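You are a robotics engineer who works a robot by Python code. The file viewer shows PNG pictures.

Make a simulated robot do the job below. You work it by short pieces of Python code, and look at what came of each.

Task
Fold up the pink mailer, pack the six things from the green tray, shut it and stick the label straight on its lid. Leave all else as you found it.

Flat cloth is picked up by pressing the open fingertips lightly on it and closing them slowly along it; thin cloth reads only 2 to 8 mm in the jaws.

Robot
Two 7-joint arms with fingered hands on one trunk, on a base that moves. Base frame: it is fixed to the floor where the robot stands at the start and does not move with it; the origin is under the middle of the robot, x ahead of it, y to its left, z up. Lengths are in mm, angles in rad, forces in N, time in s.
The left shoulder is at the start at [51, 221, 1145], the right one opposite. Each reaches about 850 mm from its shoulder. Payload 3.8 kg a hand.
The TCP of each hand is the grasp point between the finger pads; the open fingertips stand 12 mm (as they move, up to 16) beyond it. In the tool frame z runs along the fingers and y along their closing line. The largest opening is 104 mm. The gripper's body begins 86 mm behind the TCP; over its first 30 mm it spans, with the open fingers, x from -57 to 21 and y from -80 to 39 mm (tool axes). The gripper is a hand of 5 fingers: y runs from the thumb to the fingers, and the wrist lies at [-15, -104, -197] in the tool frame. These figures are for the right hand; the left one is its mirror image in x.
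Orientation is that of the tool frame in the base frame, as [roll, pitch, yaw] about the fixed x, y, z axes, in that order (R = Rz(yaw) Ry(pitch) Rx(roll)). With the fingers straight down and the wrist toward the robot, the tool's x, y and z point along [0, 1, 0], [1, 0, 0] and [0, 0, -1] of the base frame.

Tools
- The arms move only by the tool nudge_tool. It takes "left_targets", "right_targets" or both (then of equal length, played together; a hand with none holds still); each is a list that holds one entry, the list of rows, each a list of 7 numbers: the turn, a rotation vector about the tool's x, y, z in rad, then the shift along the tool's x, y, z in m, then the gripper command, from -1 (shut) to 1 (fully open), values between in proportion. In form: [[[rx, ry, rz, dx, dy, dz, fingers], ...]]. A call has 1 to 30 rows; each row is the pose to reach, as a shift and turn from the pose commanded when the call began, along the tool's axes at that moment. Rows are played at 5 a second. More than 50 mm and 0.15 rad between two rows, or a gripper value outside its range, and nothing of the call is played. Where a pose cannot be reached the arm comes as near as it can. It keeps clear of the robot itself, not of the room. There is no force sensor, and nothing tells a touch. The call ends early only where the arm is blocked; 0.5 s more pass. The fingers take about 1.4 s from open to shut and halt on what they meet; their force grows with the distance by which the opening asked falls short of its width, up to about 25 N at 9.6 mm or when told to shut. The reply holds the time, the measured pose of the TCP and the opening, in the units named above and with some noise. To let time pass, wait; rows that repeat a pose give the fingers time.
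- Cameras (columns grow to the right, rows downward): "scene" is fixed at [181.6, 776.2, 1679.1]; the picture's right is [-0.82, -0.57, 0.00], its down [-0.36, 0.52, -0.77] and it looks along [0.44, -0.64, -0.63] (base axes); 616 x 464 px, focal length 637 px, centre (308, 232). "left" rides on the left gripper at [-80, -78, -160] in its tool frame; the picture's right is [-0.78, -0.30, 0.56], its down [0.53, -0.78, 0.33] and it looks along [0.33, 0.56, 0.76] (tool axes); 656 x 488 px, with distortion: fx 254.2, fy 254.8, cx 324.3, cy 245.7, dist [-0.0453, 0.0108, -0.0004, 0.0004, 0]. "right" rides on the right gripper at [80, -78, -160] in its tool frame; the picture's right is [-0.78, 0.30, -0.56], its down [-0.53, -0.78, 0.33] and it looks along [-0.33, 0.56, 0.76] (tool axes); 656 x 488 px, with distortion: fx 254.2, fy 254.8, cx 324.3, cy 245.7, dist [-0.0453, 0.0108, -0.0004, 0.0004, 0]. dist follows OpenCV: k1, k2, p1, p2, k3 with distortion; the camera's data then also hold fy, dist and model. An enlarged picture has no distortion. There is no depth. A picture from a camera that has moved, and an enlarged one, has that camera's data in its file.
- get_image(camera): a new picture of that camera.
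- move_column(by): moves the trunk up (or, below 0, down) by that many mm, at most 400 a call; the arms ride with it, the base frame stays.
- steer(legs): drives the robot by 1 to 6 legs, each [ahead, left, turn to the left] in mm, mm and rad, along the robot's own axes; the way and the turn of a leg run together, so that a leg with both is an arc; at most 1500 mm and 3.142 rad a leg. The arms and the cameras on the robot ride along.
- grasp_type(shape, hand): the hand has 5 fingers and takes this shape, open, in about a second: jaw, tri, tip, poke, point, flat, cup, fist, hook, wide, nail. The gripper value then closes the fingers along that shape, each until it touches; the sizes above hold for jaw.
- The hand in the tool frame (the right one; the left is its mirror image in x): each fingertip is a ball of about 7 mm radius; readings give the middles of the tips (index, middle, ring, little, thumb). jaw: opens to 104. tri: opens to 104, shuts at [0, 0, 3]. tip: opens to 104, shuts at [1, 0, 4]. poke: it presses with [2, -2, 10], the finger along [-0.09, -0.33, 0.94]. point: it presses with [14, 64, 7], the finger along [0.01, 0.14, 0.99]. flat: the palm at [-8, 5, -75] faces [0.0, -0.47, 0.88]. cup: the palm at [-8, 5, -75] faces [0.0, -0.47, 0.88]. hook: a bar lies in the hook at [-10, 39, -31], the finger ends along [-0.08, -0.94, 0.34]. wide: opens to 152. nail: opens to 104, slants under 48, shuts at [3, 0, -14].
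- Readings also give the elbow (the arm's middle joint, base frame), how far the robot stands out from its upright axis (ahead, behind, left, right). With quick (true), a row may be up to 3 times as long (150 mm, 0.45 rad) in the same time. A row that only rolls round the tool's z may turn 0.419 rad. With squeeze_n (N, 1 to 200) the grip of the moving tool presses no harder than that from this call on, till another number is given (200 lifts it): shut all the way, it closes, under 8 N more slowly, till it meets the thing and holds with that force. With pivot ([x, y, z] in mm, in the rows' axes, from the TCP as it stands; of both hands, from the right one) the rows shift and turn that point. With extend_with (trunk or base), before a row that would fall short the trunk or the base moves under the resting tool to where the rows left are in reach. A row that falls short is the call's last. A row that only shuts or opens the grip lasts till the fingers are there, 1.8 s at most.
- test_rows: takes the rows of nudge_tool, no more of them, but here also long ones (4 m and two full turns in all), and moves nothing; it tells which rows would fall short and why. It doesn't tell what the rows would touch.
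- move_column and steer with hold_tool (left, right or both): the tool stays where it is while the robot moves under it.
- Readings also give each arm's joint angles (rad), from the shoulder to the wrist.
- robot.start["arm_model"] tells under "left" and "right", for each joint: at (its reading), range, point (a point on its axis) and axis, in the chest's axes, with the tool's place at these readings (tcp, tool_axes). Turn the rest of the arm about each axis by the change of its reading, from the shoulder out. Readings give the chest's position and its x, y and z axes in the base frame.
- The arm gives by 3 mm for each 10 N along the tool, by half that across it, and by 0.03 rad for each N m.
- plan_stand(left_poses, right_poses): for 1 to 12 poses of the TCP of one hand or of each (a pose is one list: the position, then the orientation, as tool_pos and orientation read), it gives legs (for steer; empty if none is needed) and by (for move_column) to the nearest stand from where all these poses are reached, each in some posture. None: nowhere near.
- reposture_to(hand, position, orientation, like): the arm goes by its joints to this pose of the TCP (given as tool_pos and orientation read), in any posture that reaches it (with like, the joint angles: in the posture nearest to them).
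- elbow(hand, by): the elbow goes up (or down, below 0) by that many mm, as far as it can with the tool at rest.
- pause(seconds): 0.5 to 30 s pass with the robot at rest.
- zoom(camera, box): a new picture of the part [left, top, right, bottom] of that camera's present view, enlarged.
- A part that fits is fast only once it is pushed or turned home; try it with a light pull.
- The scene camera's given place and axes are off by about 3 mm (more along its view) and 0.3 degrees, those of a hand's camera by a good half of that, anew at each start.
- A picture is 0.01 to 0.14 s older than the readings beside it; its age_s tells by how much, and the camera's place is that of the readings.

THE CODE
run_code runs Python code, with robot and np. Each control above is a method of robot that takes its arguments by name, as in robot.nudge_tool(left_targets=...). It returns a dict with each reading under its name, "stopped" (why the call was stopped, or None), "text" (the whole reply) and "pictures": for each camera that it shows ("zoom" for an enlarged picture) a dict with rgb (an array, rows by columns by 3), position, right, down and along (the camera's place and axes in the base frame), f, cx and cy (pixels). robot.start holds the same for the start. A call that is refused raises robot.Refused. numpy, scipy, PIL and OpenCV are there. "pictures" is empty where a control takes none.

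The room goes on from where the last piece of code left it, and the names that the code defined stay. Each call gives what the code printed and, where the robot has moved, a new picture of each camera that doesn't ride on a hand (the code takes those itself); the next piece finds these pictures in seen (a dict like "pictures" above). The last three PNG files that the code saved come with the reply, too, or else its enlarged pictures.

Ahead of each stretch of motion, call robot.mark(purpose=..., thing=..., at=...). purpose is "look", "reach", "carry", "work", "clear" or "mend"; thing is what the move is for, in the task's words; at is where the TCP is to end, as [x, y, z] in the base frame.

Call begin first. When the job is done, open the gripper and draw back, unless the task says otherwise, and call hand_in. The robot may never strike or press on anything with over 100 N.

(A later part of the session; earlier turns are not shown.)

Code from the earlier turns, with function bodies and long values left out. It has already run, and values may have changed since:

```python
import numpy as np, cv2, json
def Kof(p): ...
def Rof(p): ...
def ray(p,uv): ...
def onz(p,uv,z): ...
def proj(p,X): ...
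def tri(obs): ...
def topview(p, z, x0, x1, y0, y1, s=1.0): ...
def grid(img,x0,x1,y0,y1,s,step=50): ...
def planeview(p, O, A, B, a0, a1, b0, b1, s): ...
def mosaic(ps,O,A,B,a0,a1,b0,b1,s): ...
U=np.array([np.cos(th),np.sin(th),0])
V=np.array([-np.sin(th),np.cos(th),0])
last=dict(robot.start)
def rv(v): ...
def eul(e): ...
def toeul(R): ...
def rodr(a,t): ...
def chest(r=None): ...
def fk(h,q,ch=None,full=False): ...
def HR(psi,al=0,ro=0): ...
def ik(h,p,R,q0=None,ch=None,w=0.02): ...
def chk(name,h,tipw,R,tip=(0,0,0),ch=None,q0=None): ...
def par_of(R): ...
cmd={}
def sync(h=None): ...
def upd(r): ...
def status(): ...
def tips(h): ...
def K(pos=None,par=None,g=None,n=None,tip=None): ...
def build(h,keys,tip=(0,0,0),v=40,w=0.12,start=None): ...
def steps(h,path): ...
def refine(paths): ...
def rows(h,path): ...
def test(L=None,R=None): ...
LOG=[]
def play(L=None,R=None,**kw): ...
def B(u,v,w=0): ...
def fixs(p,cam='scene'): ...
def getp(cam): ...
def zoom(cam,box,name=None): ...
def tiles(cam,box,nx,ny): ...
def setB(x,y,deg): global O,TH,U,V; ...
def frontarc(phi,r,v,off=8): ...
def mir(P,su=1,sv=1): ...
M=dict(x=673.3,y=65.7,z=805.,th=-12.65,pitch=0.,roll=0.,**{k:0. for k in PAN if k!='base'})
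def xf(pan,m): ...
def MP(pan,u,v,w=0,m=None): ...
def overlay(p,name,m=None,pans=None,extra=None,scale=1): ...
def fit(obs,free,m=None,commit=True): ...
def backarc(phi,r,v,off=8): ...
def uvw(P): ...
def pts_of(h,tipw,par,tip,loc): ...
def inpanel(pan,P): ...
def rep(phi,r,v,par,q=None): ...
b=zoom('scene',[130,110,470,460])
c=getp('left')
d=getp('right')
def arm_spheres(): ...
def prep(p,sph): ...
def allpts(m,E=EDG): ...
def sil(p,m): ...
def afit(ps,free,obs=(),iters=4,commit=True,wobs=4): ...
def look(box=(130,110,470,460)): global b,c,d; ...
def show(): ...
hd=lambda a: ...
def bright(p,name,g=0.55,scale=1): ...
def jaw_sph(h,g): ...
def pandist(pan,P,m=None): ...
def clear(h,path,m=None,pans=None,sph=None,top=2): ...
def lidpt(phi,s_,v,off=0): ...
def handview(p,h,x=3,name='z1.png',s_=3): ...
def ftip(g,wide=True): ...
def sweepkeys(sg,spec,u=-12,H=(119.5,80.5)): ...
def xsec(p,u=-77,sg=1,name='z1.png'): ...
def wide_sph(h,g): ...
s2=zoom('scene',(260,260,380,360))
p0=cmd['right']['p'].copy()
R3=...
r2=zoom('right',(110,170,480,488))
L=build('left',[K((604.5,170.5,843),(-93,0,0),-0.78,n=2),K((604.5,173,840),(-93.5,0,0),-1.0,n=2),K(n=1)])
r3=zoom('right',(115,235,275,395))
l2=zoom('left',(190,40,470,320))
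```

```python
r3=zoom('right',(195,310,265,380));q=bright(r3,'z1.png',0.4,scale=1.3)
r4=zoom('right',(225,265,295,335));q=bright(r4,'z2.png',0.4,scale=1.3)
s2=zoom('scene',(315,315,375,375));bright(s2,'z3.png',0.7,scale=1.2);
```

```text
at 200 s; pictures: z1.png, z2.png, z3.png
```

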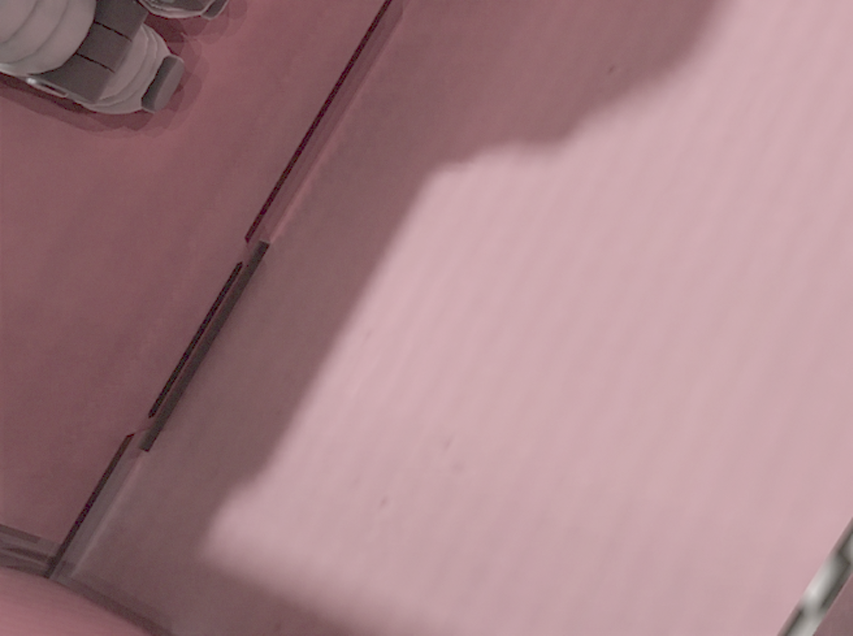

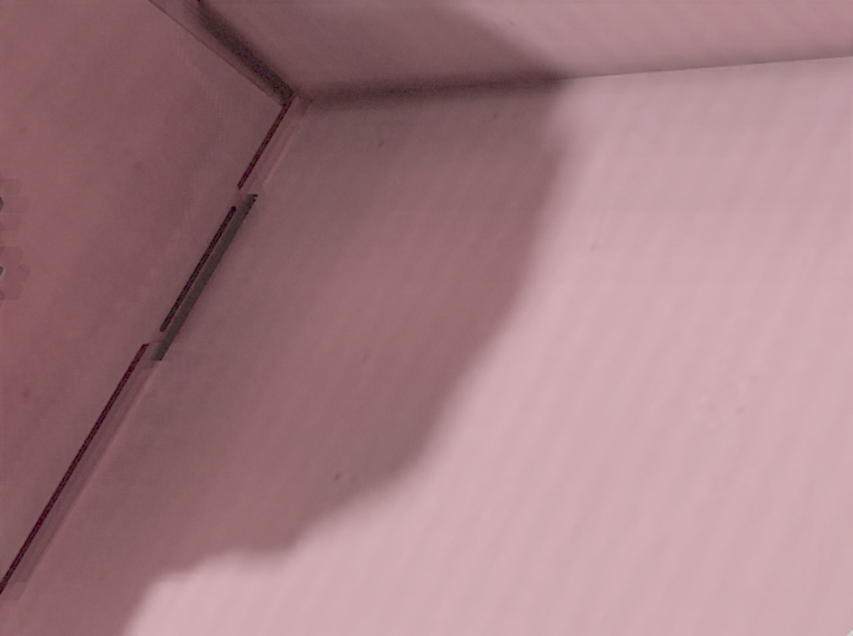

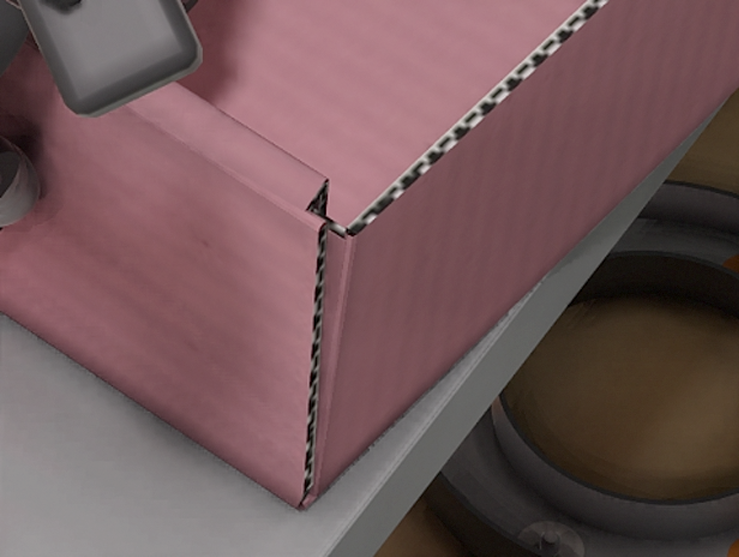

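```python
p0=cmd['left']['p'].copy()
L=build('left',[K(p0+[0,0,-4],(-93.5,-7,0),n=2),K(p0+[0,0,-9],(-93.5,-13,0),n=2),K(n=1)])
robot.mark(purpose='work',thing='pink mailer: left inner wall, tabs into slots',at=[float(x) for x in L[-1]['p']])
play(L,None)
print(last['left_fingertips'])
r3=zoom('right',(195,310,265,380));q=bright(r3,'z1.png',0.4,scale=1.3)
r4=zoom('right',(225,265,295,335));q=bright(r4,'z2.png',0.4,scale=1.3)
s2=zoom('scene',(315,315,375,375));bright(s2,'z3.png',0.7,scale=1.2);
```

```text
NOTE ["left joints allow a turn about the tool's z of: [2.443, -2.793]"]
left pos [601.1 169.7 839.6] par [-93.7 -12.6   0.7] dev [-3.4 -3.3  8.6] [-0.007 -0.013 -0.003] open 15.9 q [ 0.83  0.73 -0.72  1.83  1.31 -1.57 -0.86]
right pos [600.1 -73.9 861.5] par [-2.7  0.3 72.9] dev [-4.  -2.   2.2] [-0.002 -0.001  0.001] open 145.2 q [ 0.6   1.24 -1.1   2.03  0.83  0.15  1.53]
[[-5.5, 10.4, 2.3], [10.5, 13.0, 0.8], [27.6, 12.9, -1.0], [43.1, 13.9, -13.4], [-0.7, -8.3, 1.4]]
at 202 s; pictures: scene, z1.png, z2.png, z3.png
```

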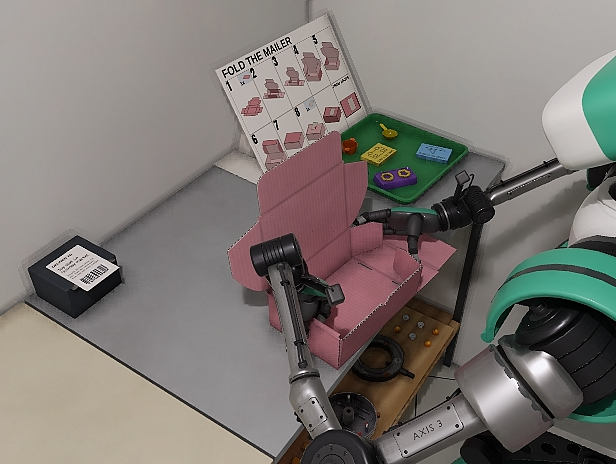

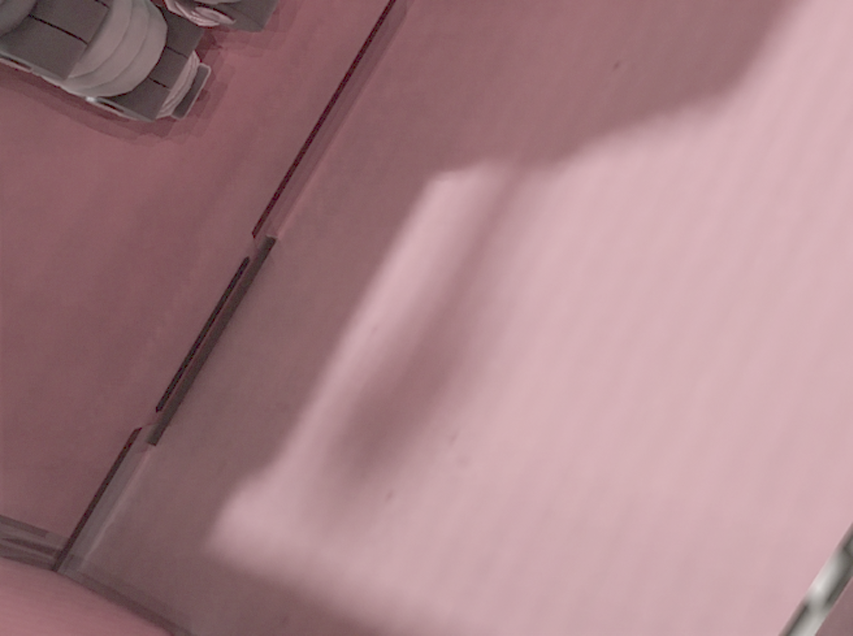

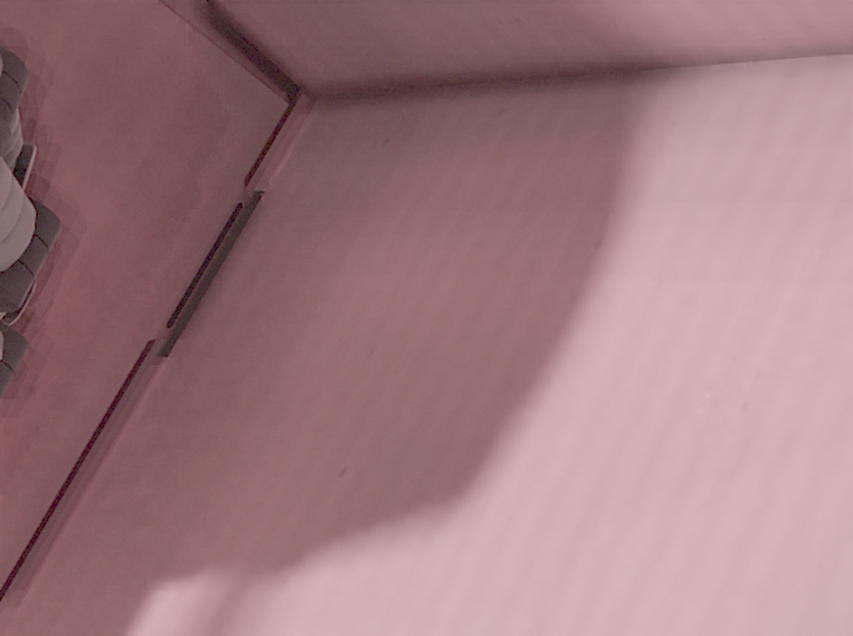

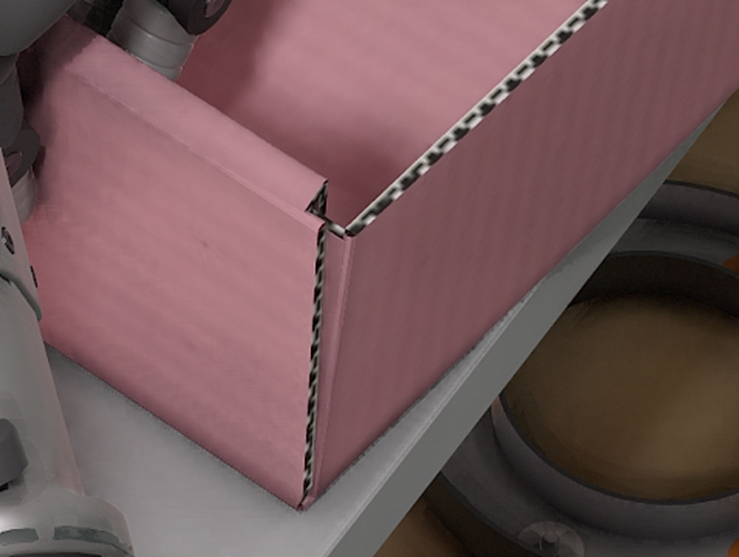

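```python
p0=cmd['left']['p'].copy()
L=build('left',[K(p0+[0,-1,-4],(-93.5,-17,0),n=1),K(p0+[0,-2,-8],(-93.5,-21,0),n=2),K(n=1)])
play(L,None)
print(last['left_fingertips'])
r3=zoom('right',(195,310,265,380));q=bright(r3,'z1.png',0.4,scale=1.3)
r4=zoom('right',(225,265,295,335));q=bright(r4,'z2.png',0.4,scale=1.3)
s2=zoom('scene',(315,315,375,375));bright(s2,'z3.png',0.7,scale=1.2);
```

```text
NOTE ["left joints allow a turn about the tool's z of: [2.618, -2.793]"]
left pos [601.6 169.5 832.3] par [-93.7 -20.4   0.6] dev [-2.9 -1.5  9.3] [-0.012 -0.01  -0.003] open 16.0 q [ 0.88  0.68 -0.8   1.82  1.2  -1.64 -0.79]
right pos [600.1 -73.7 861.5] par [-2.9  0.3 72.8] dev [-4.  -1.8  2.2] [-0.003 -0.001 -0.004] open 145.3 q [ 0.59  1.23 -1.1   2.03  0.83  0.14  1.53]
[[-5.0, 9.7, 1.2], [10.5, 13.0, 0.8], [27.2, 11.1, -1.1], [43.1, 13.9, -13.4], [1.0, -10.2, 1.1]]
at 203 s; pictures: scene, z1.png, z2.png, z3.png
```

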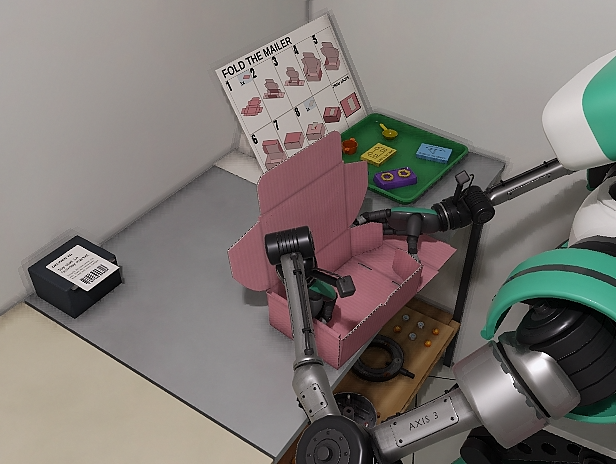

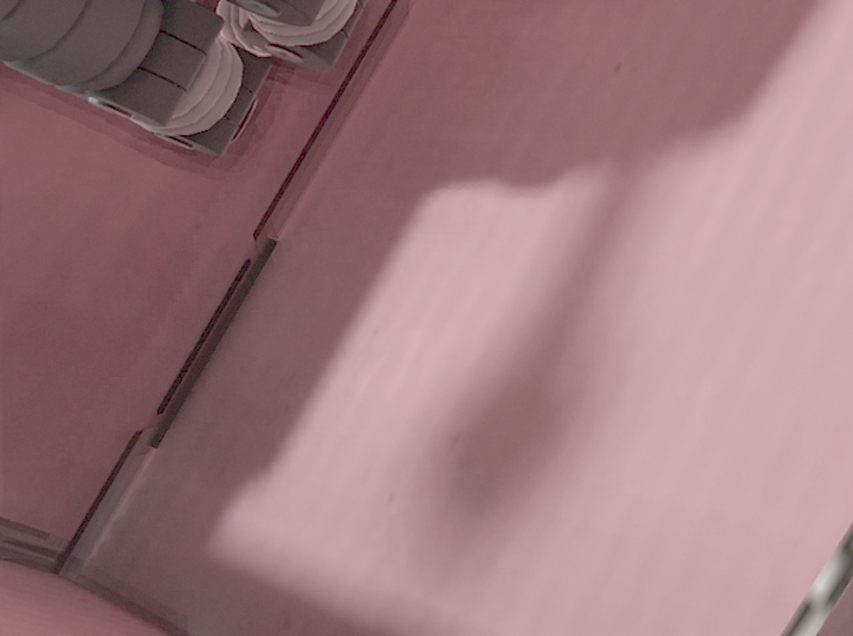

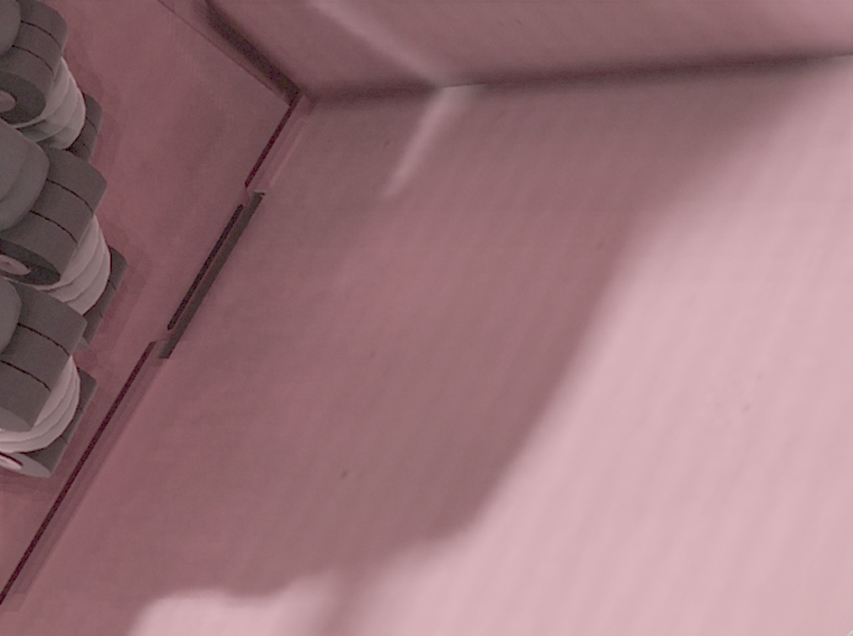

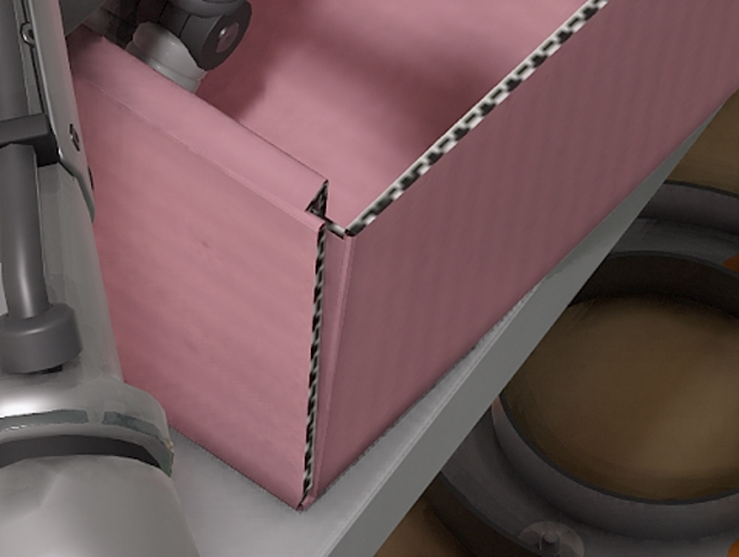

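```python
L=build('left',[K((604.5,171,829),(-93.5,-14,0),-0.80,n=2),K((604.5,171.5,820),(-93.5,-5,0),-0.80,n=2),K((604.5,171.5,811),(-93.5,-5,0),-0.80,n=2),K(n=1)])
play(L,None)
print(last['left_fingertips'],uvw(tips('left')).round())
r3=zoom('right',(195,310,265,380));q=bright(r3,'z1.png',0.4,scale=1.3)
l2=zoom('left',(230,230,440,400));bright(l2,'z2.png',0.6,scale=1.4)
s2=zoom('scene',(270,280,375,375));bright(s2,'z3.png',0.7,scale=1.5);
```

```text
NOTE ["left joints allow a turn about the tool's z of: [2.443, -2.793]"]
left pos [601.  172.2 814.5] par [-93.6  -5.1   0.4] dev [-3.5  0.7  3.5] [ 0.001 -0.007 -0.002] open 16.3 q [ 0.73  0.75 -0.66  1.78  1.39 -1.46 -0.97]
right pos [600.9 -73.  861.4] par [-2.9  0.2 72.9] dev [-3.2 -1.1  2.1] [-0.002 -0.001 -0.001] open 145.2 q [ 0.59  1.23 -1.1   2.03  0.83  0.14  1.53]
[[-6.0, 13.0, 1.5], [10.5, 13.7, 3.3], [27.7, 12.8, 0.1], [41.1, 13.8, -11.3], [0.7, -11.5, 1.8]] [[-21. 109.   7.]
 [ -4. 108.   5.]
 [ 13. 109.   8.]
 [ 26. 106.  20.]
 [-14. 133.   9.]]
at 204 s; pictures: scene, z1.png, z2.png, z3.png
```

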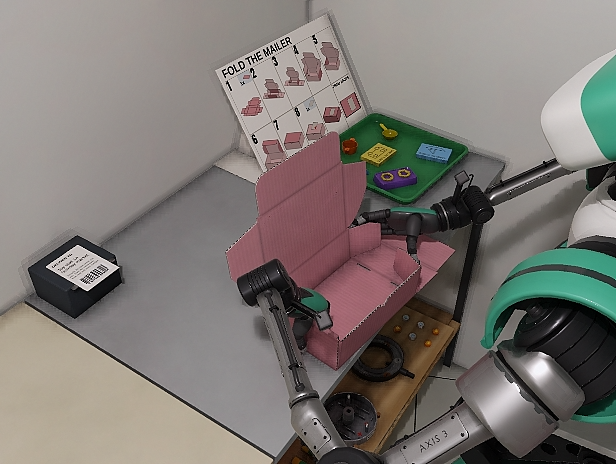

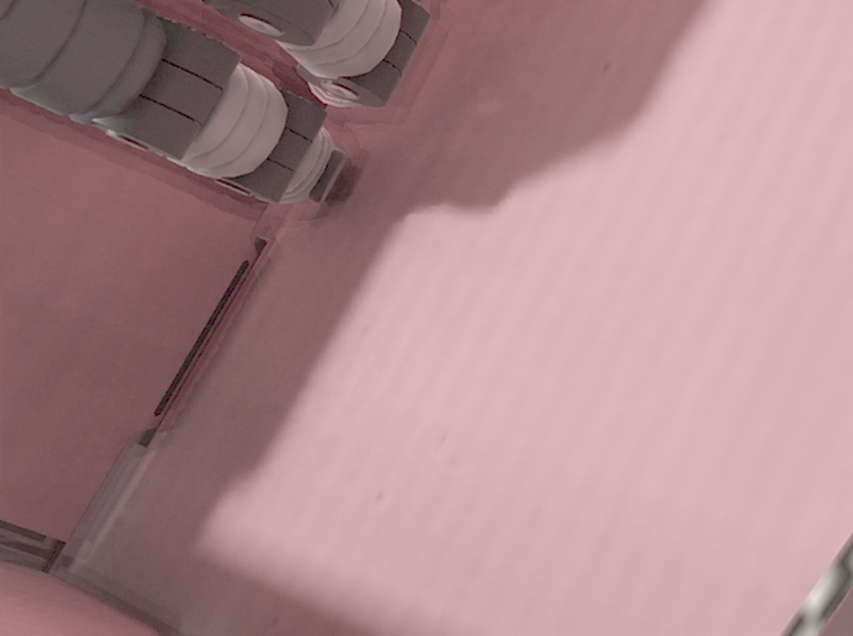

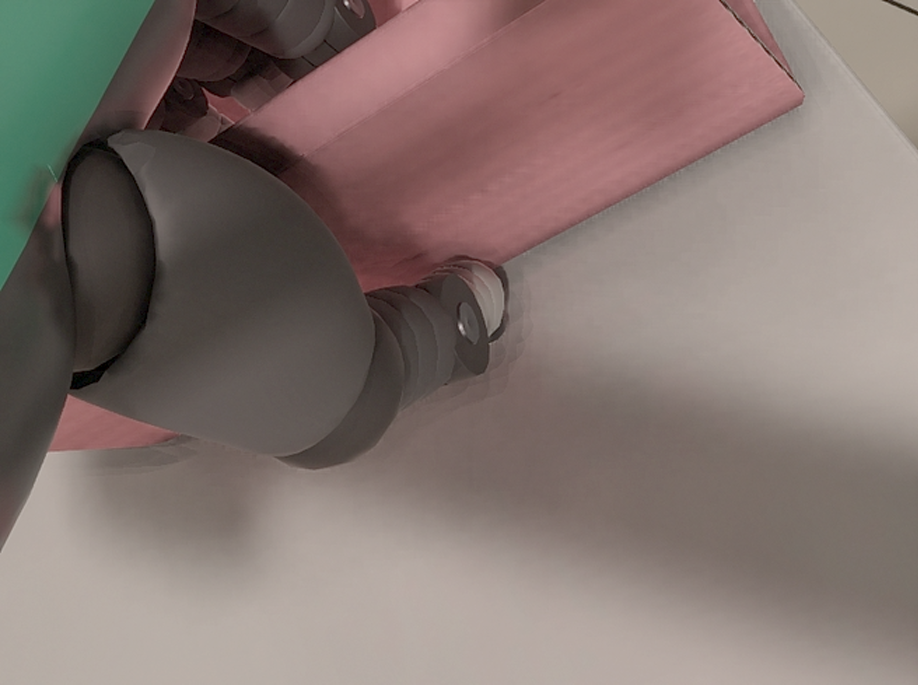

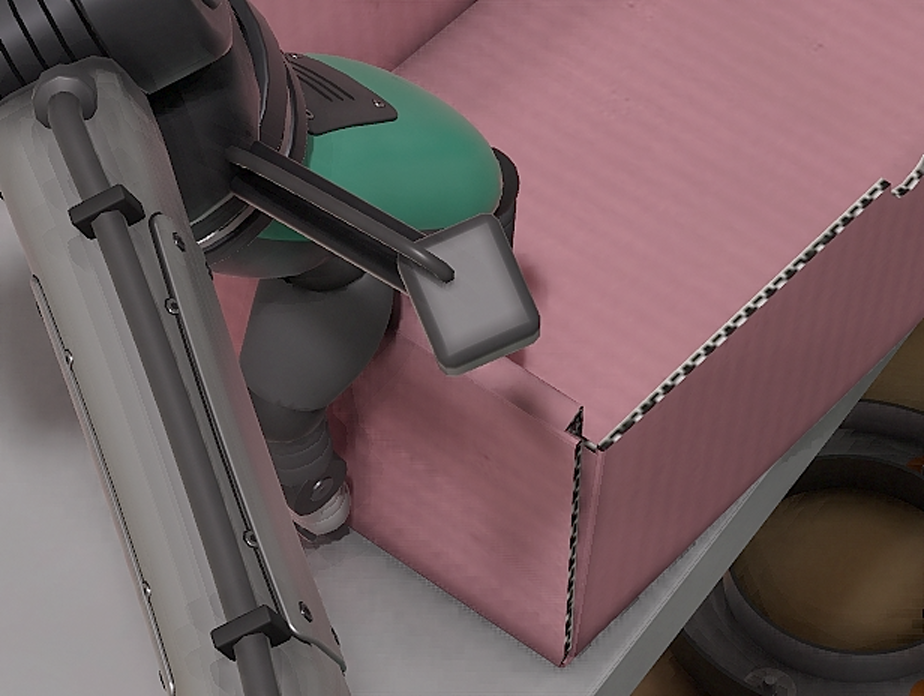

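```python
L=build('left',[K((604.5,171.5,831),(-93.5,8,0),-0.79,n=2),K((604.5,172,846),(-93.5,34,0),-0.79,n=4),K((604.5,172,828),(-93.5,34,0),-0.80,n=3),K(n=1)])
test(L,None)
play(L,None)
print(last['left_fingertips'],uvw(tips('left')).round())
r3=zoom('right',(195,310,265,380));q=bright(r3,'z1.png',0.4,scale=1.3)
r4=zoom('right',(115,235,275,395));q=bright(r4,'z2.png',0.45,scale=1.6)
s2=zoom('scene',(270,280,375,375));bright(s2,'z3.png',0.7,scale=1.5);
```

```text
11 rows; every row is in reach
left fingertips at the last pose, as now bent (base frame): [[595.0, 161.0, 834.0], [612.0, 158.0, 834.0], [629.0, 160.0, 836.0], [643.0, 165.0, 847.0], [602.0, 181.0, 820.0]]
NOTE ["left joints allow a turn about the tool's z of: [1.92, -3.84]"]
left pos [600.9 173.6 830.8] par [-93.9  33.2   1. ] dev [-3.6  1.6  2.8] [ 0.013 -0.018 -0.007] open 15.9 q [ 0.48  0.69 -0.34  1.53  1.96 -1.44 -1.46]
right pos [601.3 -73.4 861.3] par [-2.2  1.1 72.8] dev [-2.8 -1.5  2. ] [-0.003 -0.005 -0.004] open 145.3 q [ 0.58  1.23 -1.09  2.03  0.84  0.14  1.52]
[[-5.6, 15.7, 4.0], [10.6, 15.1, 4.1], [27.5, 14.2, 0.8], [42.2, 17.8, -11.6], [-0.2, -21.0, 3.9]] [[-21. 107.  31.]
 [ -4. 108.  31.]
 [ 12. 110.  33.]
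 [ 27. 114.  46.]
 [-15. 138.  11.]]
at 207 s; pictures: scene, z1.png, z2.png, z3.png
```

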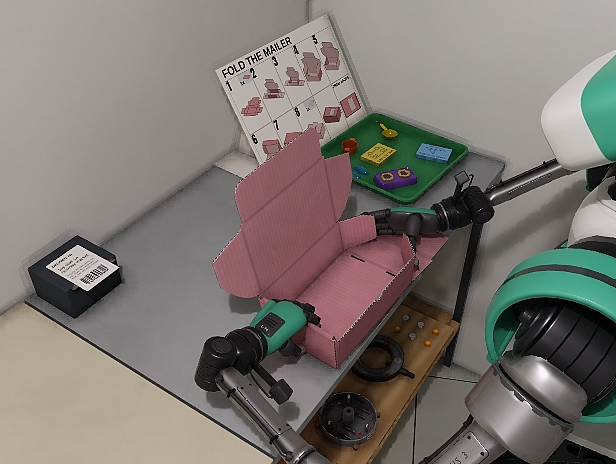

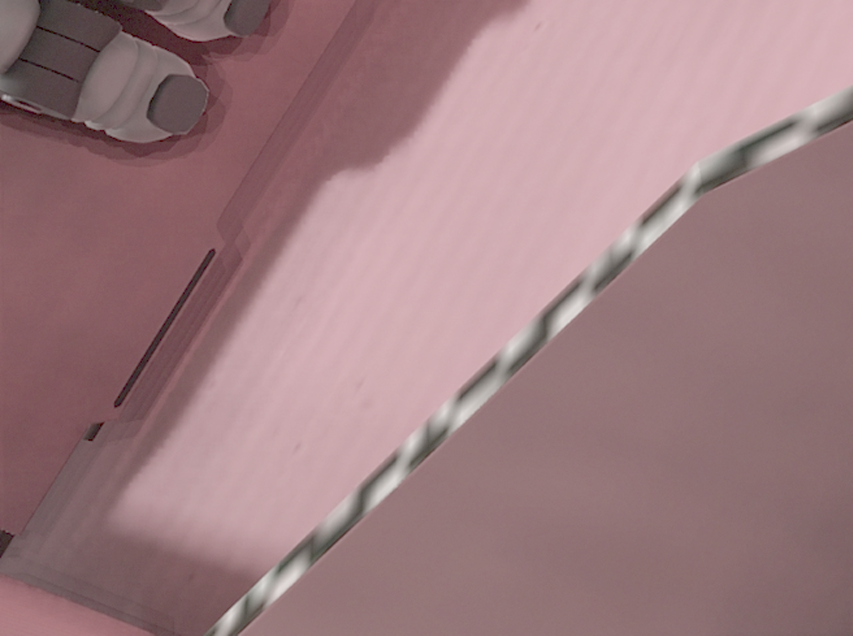

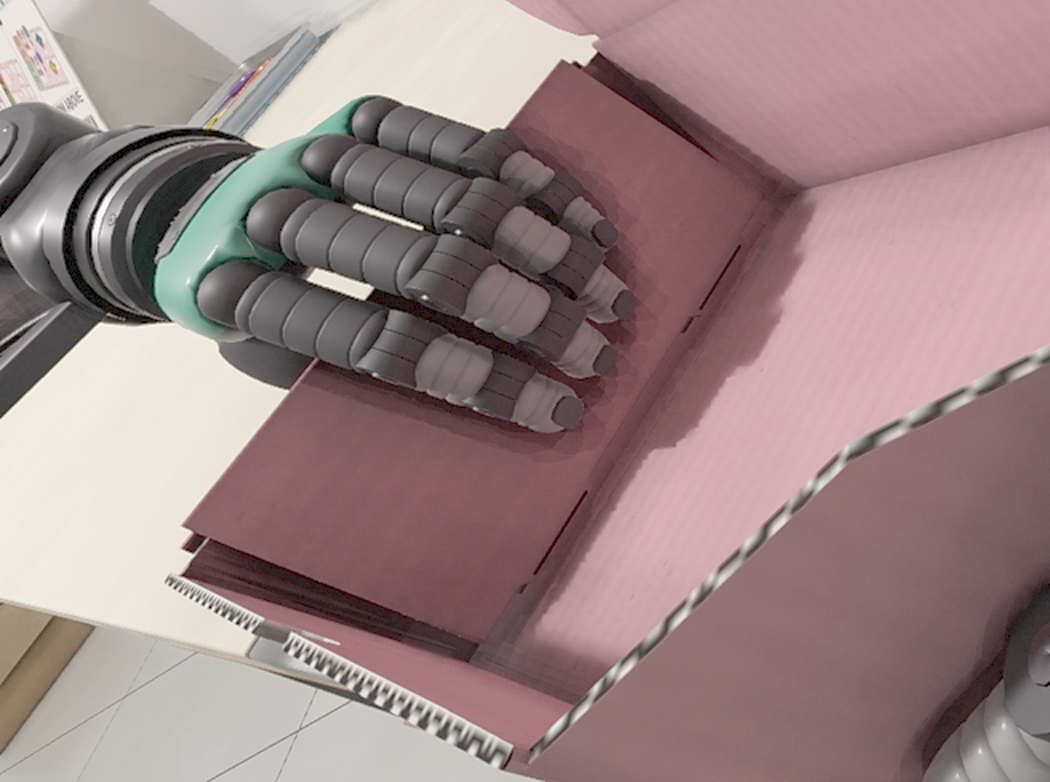

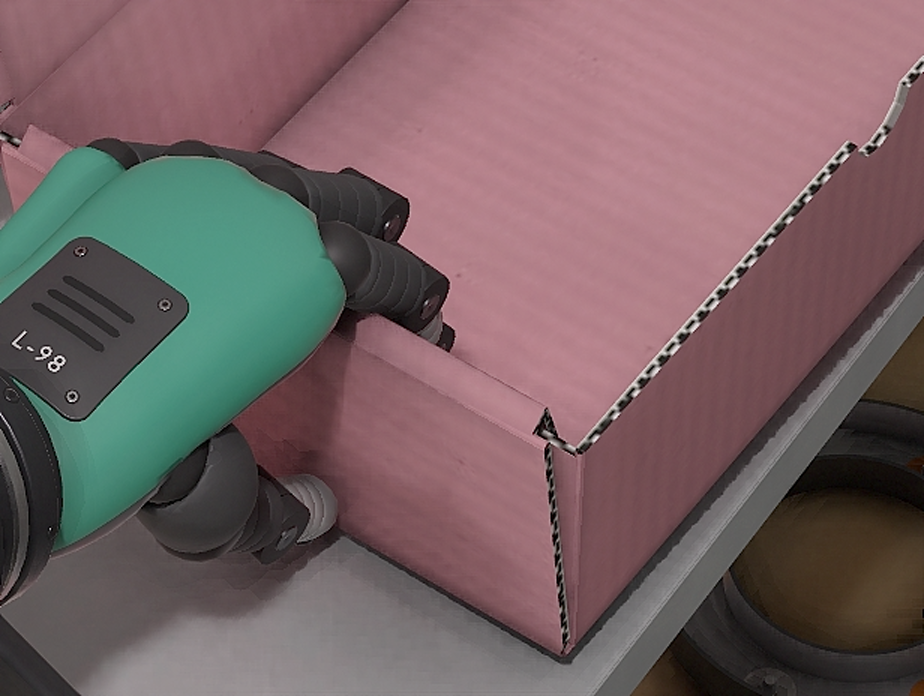

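```python
M.update(oL=91,sL=60,iL=112,front=87,back=87,efR=55,ebR=35,roll=-4,th=-4.5,efL=90,ebL=90)
ps=look();afit([b,c,d],['x','y','z','th','roll','back','front','lid','oR'],iters=6);show()
s1=zoom('scene',(270,180,480,390),'z1.png')
print(inpanel('base',tips('right')).round(),inpanel('oR',tips('right')[3]).round(),inpanel('base',tips('left')).round())
```

```text
{'x': 604.1, 'y': 53.4, 'z': 812.7, 'th': -3.0, 'roll': -5.2, 'back': 82.0, 'front': 89.0, 'lid': -1.9, 'oR': -4.2} pts [215, 169, 164] median 1.48
[[  80. -139.   44.]
 [  82. -143.   29.]
 [  82. -149.   12.]
 [  82. -178.    1.]
 [ -71. -139.   38.]] [  82. -178.    5.] [[-15. 102.  33.]
 [  1. 102.  33.]
 [ 18. 104.  35.]
 [ 32. 107.  48.]
 [ -9. 134.  16.]]
at 207 s; pictures: z2.png, z3.png, z1.png
```

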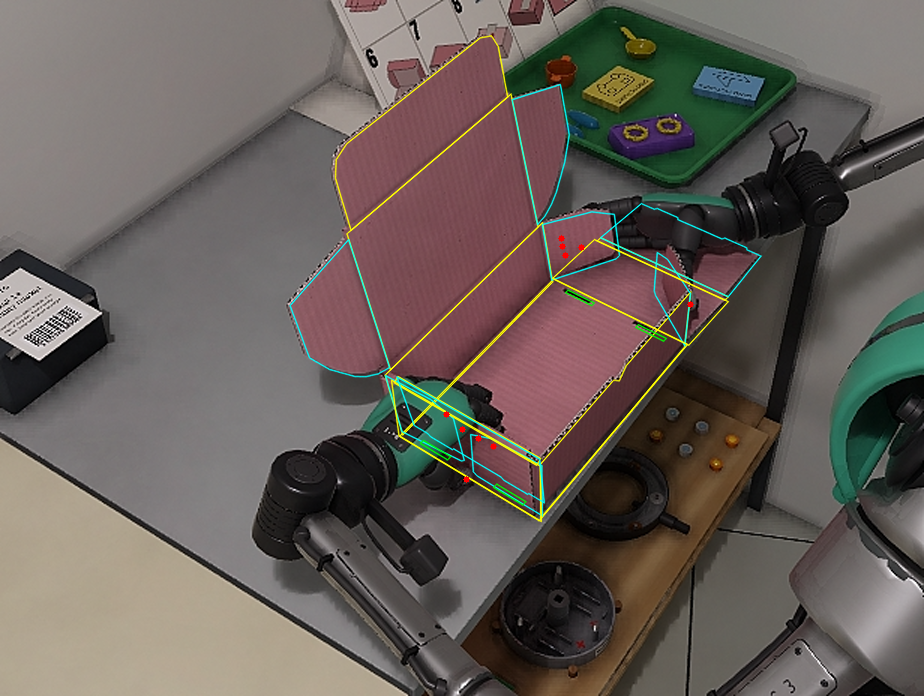

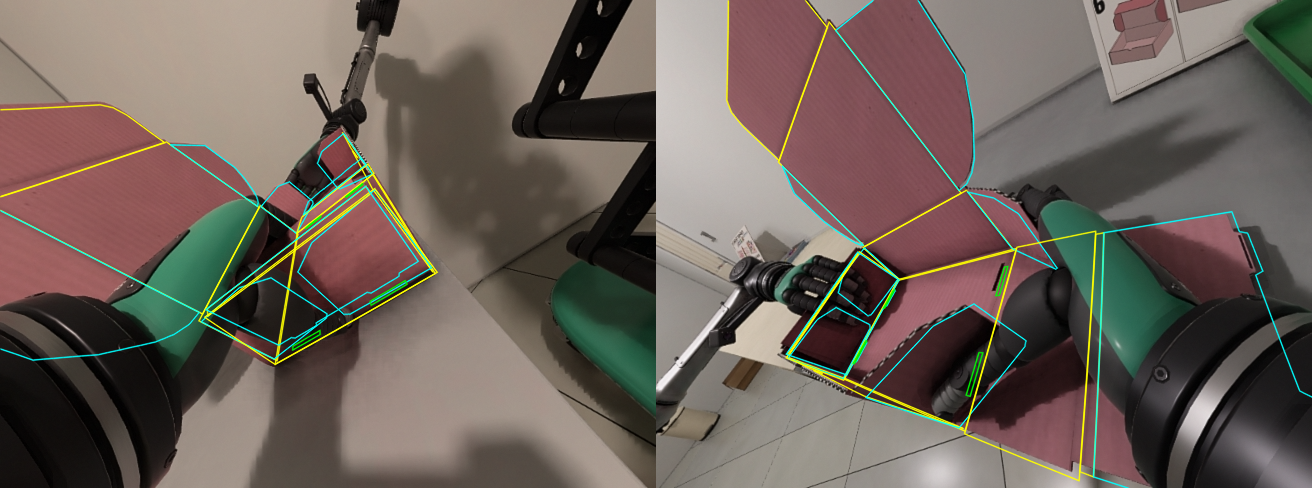

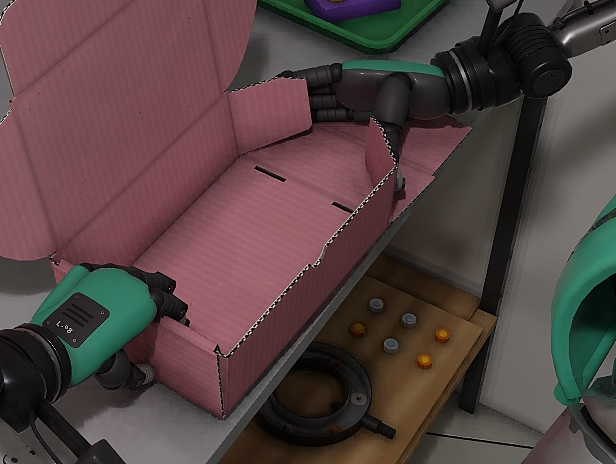

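```python
L=build('left',[K((604.5,171,842),(-93.5,22,0),-0.74,n=2),K((604.5,170.5,838),(-93.5,0,0),-0.74,n=3),K(n=3),K((604.5,172,836),(-93.5,0,0),-1.0,n=2),K(n=1)])
p0=cmd['right']['p'].copy()
R3=build('right',[K(g=0.95,n=2),K(p0+[0,1,2],None,0.95,n=3),K(p0+[0,1,2],None,0.65,n=3),K(n=3)])
robot.mark(purpose='mend',thing='pink mailer: left side wall',at=[float(x) for x in L[-1]['p']])
play(L,R3)
print(last['left_fingertips'],last['right_fingertips'])
r3=zoom('right',(115,235,275,395));q=bright(r3,'z1.png',0.45,scale=1.6)
s1=zoom('scene',(270,180,480,390),'z3.png')
l2=zoom('left',(190,40,470,320));bright(l2,'z2.png',0.7,scale=1.5);
```

```text
NOTE ["left joints allow a turn about the tool's z of: [2.443, -2.269]", "right joints allow a turn about the tool's z of: [3.316, -6.283]"]
left pos [601.1 173.5 835.4] par [-94.   -0.    0.3] dev [-3.4  1.5 -0.6] [ 0.    -0.005 -0.008] open 14.3 q [ 0.72  0.78 -0.61  1.79  1.5  -1.46 -1.01]
right pos [602.6 -71.6 862.3] par [-3.1 -0.  72.8] dev [-1.5 -0.7  1. ] [-0.004  0.    -0.002] open 143.5 q [ 0.58  1.23 -1.09  2.04  0.84  0.13  1.52]
[[-6.4, 9.1, 1.7], [11.8, 12.3, 2.2], [27.7, 12.4, 0.1], [41.8, 14.4, -12.2], [0.2, -7.7, 1.0]] [[6.5, 75.4, -8.6], [-10.5, 77.4, -9.1], [-27.1, 72.7, -8.2], [-42.2, 69.7, -29.0], [-1.4, -77.4, -9.5]]
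at 211 s; pictures: scene, z1.png, z3.png, z2.png
```

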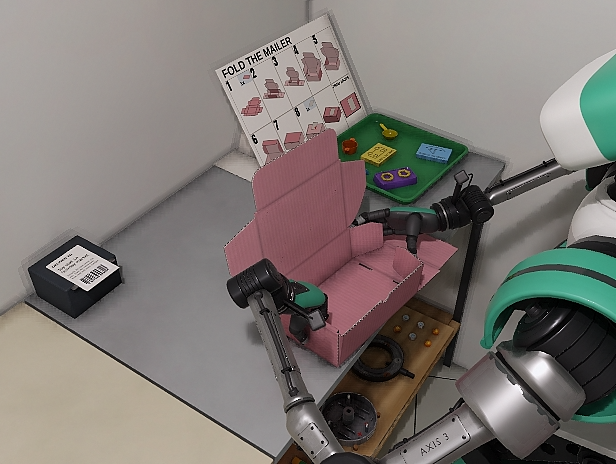

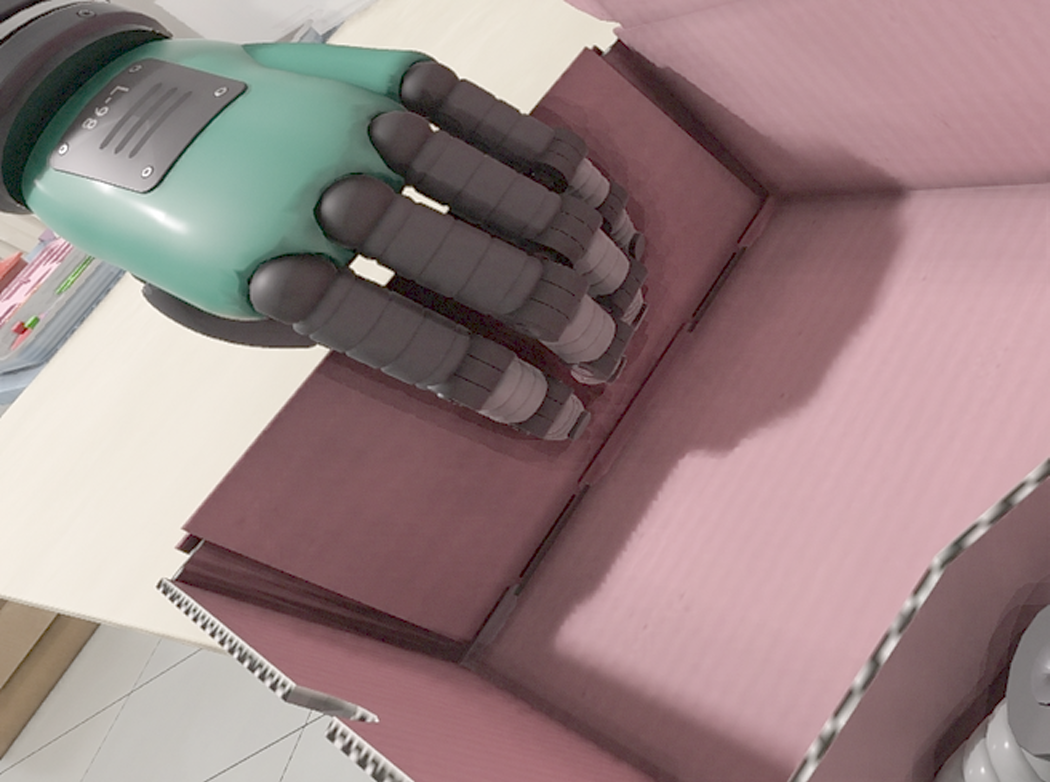

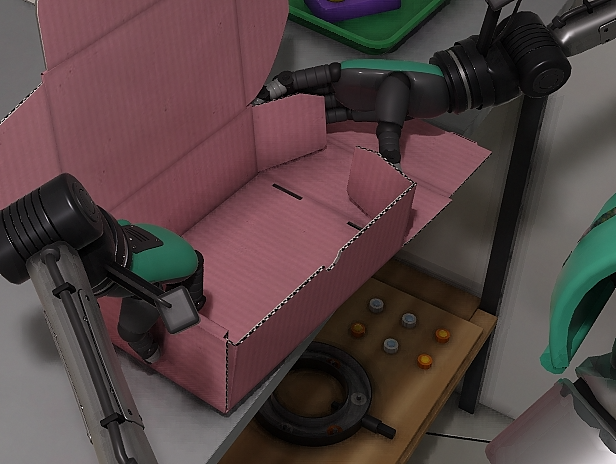

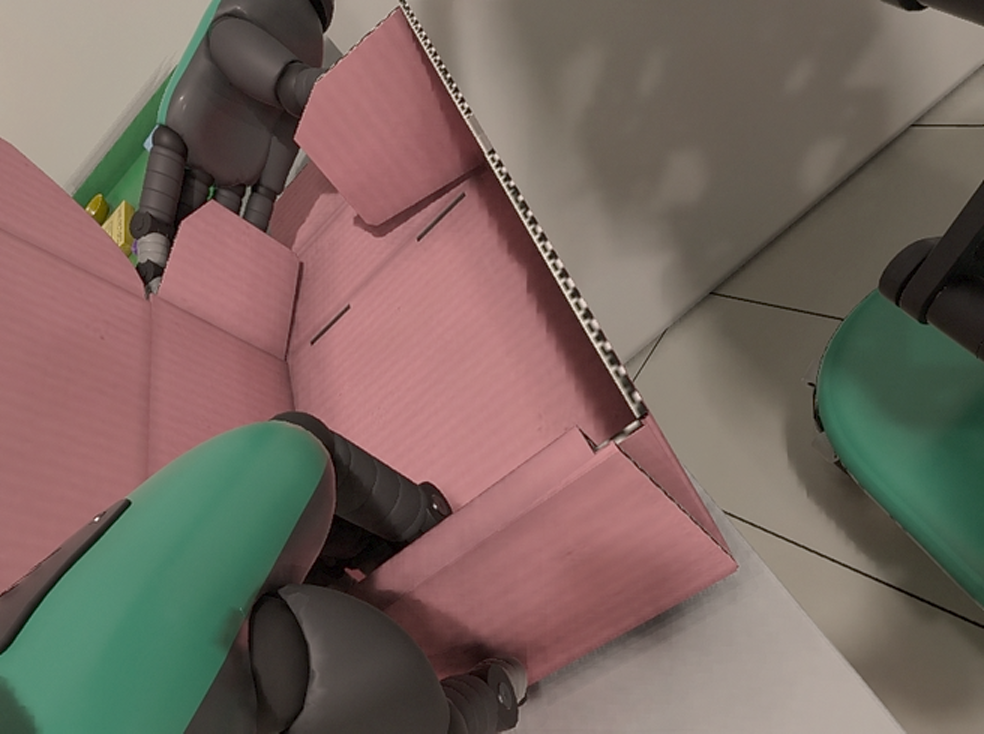

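```python
kb=1/1.5;kc=1/1.6
obs=[(l2,'oL',(-80.5,123.5,-2),(737*kb,568*kb)),(l2,'front',(-156.5,120,-2),(647*kb,412*kb)),(l2,'front',(-156.5,-120,-1),(403*kb,4*kb)),(l2,'back',(157,-120,0),(152*kb,297*kb)),(l2,'base',(42,-116.5,0),(331*kb,324*kb)),(l2,'base',(-42,-116.5,0),(441*kb,217*kb)),(l2,'efR',(-139,-195,0),(294*kb,137*kb)),(l2,'ebR',(139,-195,0),(213*kb,200*kb)),
(r3,'front',(-156.5,120,-2),(159*kc,583*kc)),(r3,'back',(157,120,0),(620*kc,40*kc)),(r3,'base',(-42,116.5,0),(553*kc,537*kc)),(r3,'base',(42,116.5,0),(717*kc,291*kc)),
(s1,'oL',(-80.5,123.5,-2),(224,414)),(s1,'front',(-156.5,120,-2),(233,346)),(s1,'front',(-156.5,-120,-2),(416,184)),(s1,'base',(42,-116.5,0),(287,191)),(s1,'iR',(-73.5,-283.5,0),(493,153)),(s1,'ebR',(139,-195,0),(325,97)),(s1,'efR',(-139,-195,0),(355,147)),(s1,'back',(157,-120,0),(252,102))]
M.update(z=805,roll=0,oR=0,front=84,back=86)
fit(obs,['x','y','z','th','roll','front','back','efR','ebR'])
print(inpanel('base',tips('right')).round(),inpanel('base',tips('left')).round())
```

```text
{'x': 598.3, 'y': 49.1, 'z': 810.2, 'th': -6.3, 'roll': 0.9, 'front': 86.4, 'back': 81.1, 'efR': 71.9, 'ebR': 25.8} res mm [2.4 3.1 4.8 5.6 2.7 3.7 5.4 4.8 5.6 9.2 2.2 3.4 2.7 5.  2.1 1.9 2.5 3.9 3.1 1.8]
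[[  93. -121.   63.]
 [  96. -126.   47.]
 [  91. -131.   31.]
 [  90. -155.   23.]
 [ -59. -133.   56.]] [[-17. 115.  22.]
 [  1. 112.  21.]
 [ 17. 113.  23.]
 [ 31. 112.  36.]
 [-11. 132.  22.]]
at 211 s; pictures: none, as the robot has not moved
```

```python
fit(obs,['x','y','z','th','roll','pitch','front','back','efR','ebR'])
print(inpanel('base',tips('right')).round(),inpanel('base',tips('left')).round())
print([ (u_,v_,MP('base',u_,v_,-2)[2].round(1)) for u_ in(-79,79) for v_ in(-123,123)])
ps=look();show()
```

```text
{'x': 597.7, 'y': 50.2, 'z': 809.7, 'th': -6.6, 'roll': 0.4, 'pitch': 3.1, 'front': 83.8, 'back': 83.2, 'efR': 73.9, 'ebR': 24.6} res mm [2.6 3.6 2.1 0.9 1.6 1.1 1.7 0.5 1.3 3.1 0.8 1.3 1.4 3.  1.3 0.9 1.2 1.2 1.6 2.2]
[[  91. -122.   67.]
 [  94. -127.   51.]
 [  91. -132.   35.]
 [  90. -156.   27.]
 [ -61. -134.   52.]] [[-18. 114.  22.]
 [  0. 111.  23.]
 [ 16. 112.  26.]
 [ 29. 111.  39.]
 [-12. 131.  23.]]
[(-79, -123, np.float64(811.1)), (-79, 123, np.float64(813.0)), (79, -123, np.float64(802.5)), (79, 123, np.float64(804.4))]
at 211 s; pictures: z2.png, z3.png
```

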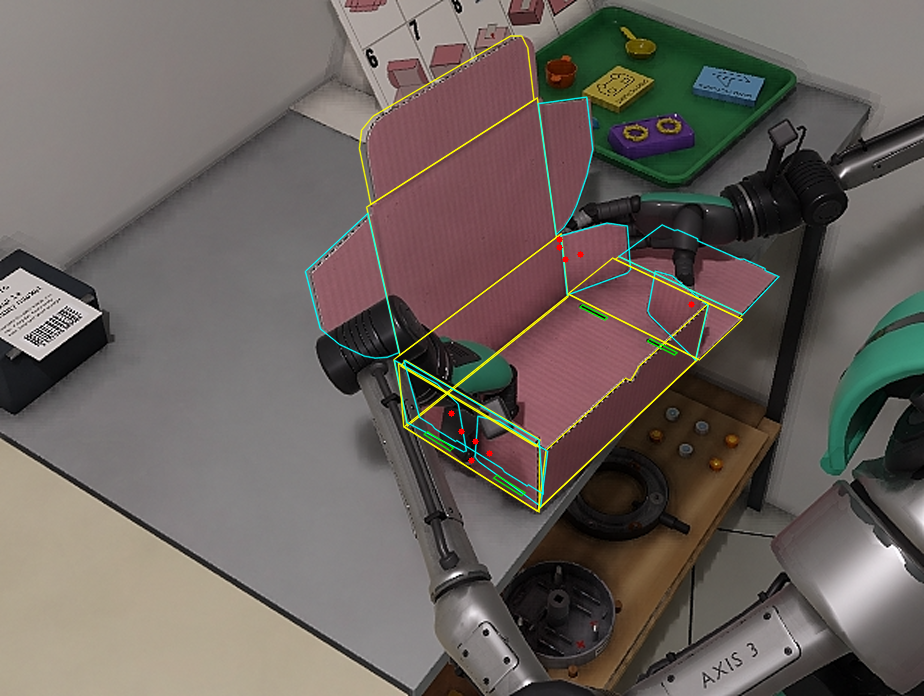

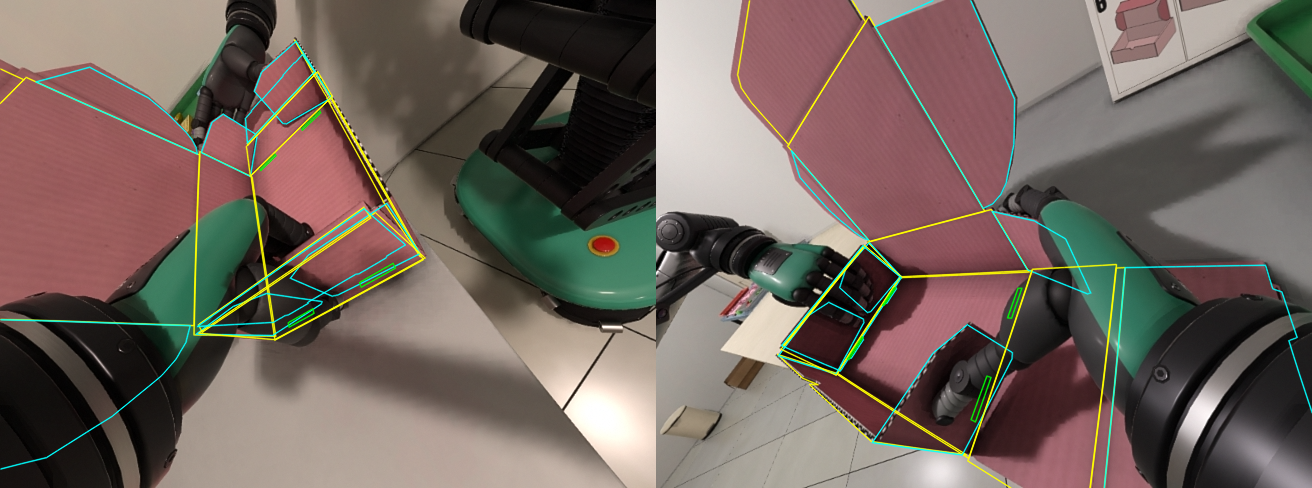

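```python
M.update(z=805,pitch=0,roll=0,x=598.5,y=50.2,th=-6.5);setB(598.5,50.2,-6.5)
def earkey(ut,vt,w=58,n=2,sg=-1,ro=73):
    op=2*ut-15;g=op/76-1;par=(TH,0,ro);R_=HR(*par);tz=ftip(g)[2]
    return K(B(0,vt,w)-R_@np.array([0,0,tz]),par,g,n)
p0=cmd['left']['p'].copy()
L=build('left',[K(p0+[0,0,-11],(-95,0,0),n=2),K(n=4)])
R3=build('right',[K(cmd['right']['p']-8*V,None,0.9,n=2),earkey(64,-143,n=4)])
robot.mark(purpose='work',thing='pink mailer: right ears',at=[float(x) for x in R3[-1]['p']])
play(L,R3)
M.update(efR=60,ebR=60)
ps=look();afit([b,c,d],['x','y','th','lid'],iters=4);show()
print(uvw(tips('right')).round(),last['right_fingertips'])
s1=zoom('scene',(270,180,480,390),'z1.png')
```

```text
NOTE ["left joints allow a turn about the tool's z of: [2.443, -2.443]", "right joints allow a turn about the tool's z of: [3.316, -6.283]"]
left pos [602.7 171.9 827.3] par [-95.3  -0.1   0.6] dev [-1.8 -0.1  2.3] [ 0.002 -0.01  -0.006] open 11.6 q [ 0.72  0.77 -0.62  1.77  1.5  -1.45 -1.04]
right pos [579.7 -93.6 864.1] par [-7.3 -0.7 72.9] dev [-2.6 -1.3  1. ] [-0.001  0.004 -0.002] open 134.8 q [ 0.24  1.3  -0.79  2.13  1.11  0.15  1.22]
{'x': 592.7, 'y': 47.2, 'th': -8.6, 'lid': -0.5} pts [187, 130, 204] median 2.39
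[[  83. -145.   67.]
 [  83. -148.   50.]
 [  80. -152.   35.]
 [  76. -176.   26.]
 [ -64. -150.   61.]] [[6.0, 75.0, -8.6], [-11.4, 74.1, -6.5], [-27.0, 71.0, -6.0], [-42.3, 67.2, -25.4], [-0.3, -72.0, -6.6]]
at 213 s; pictures: scene, z2.png, z3.png, z1.png
```

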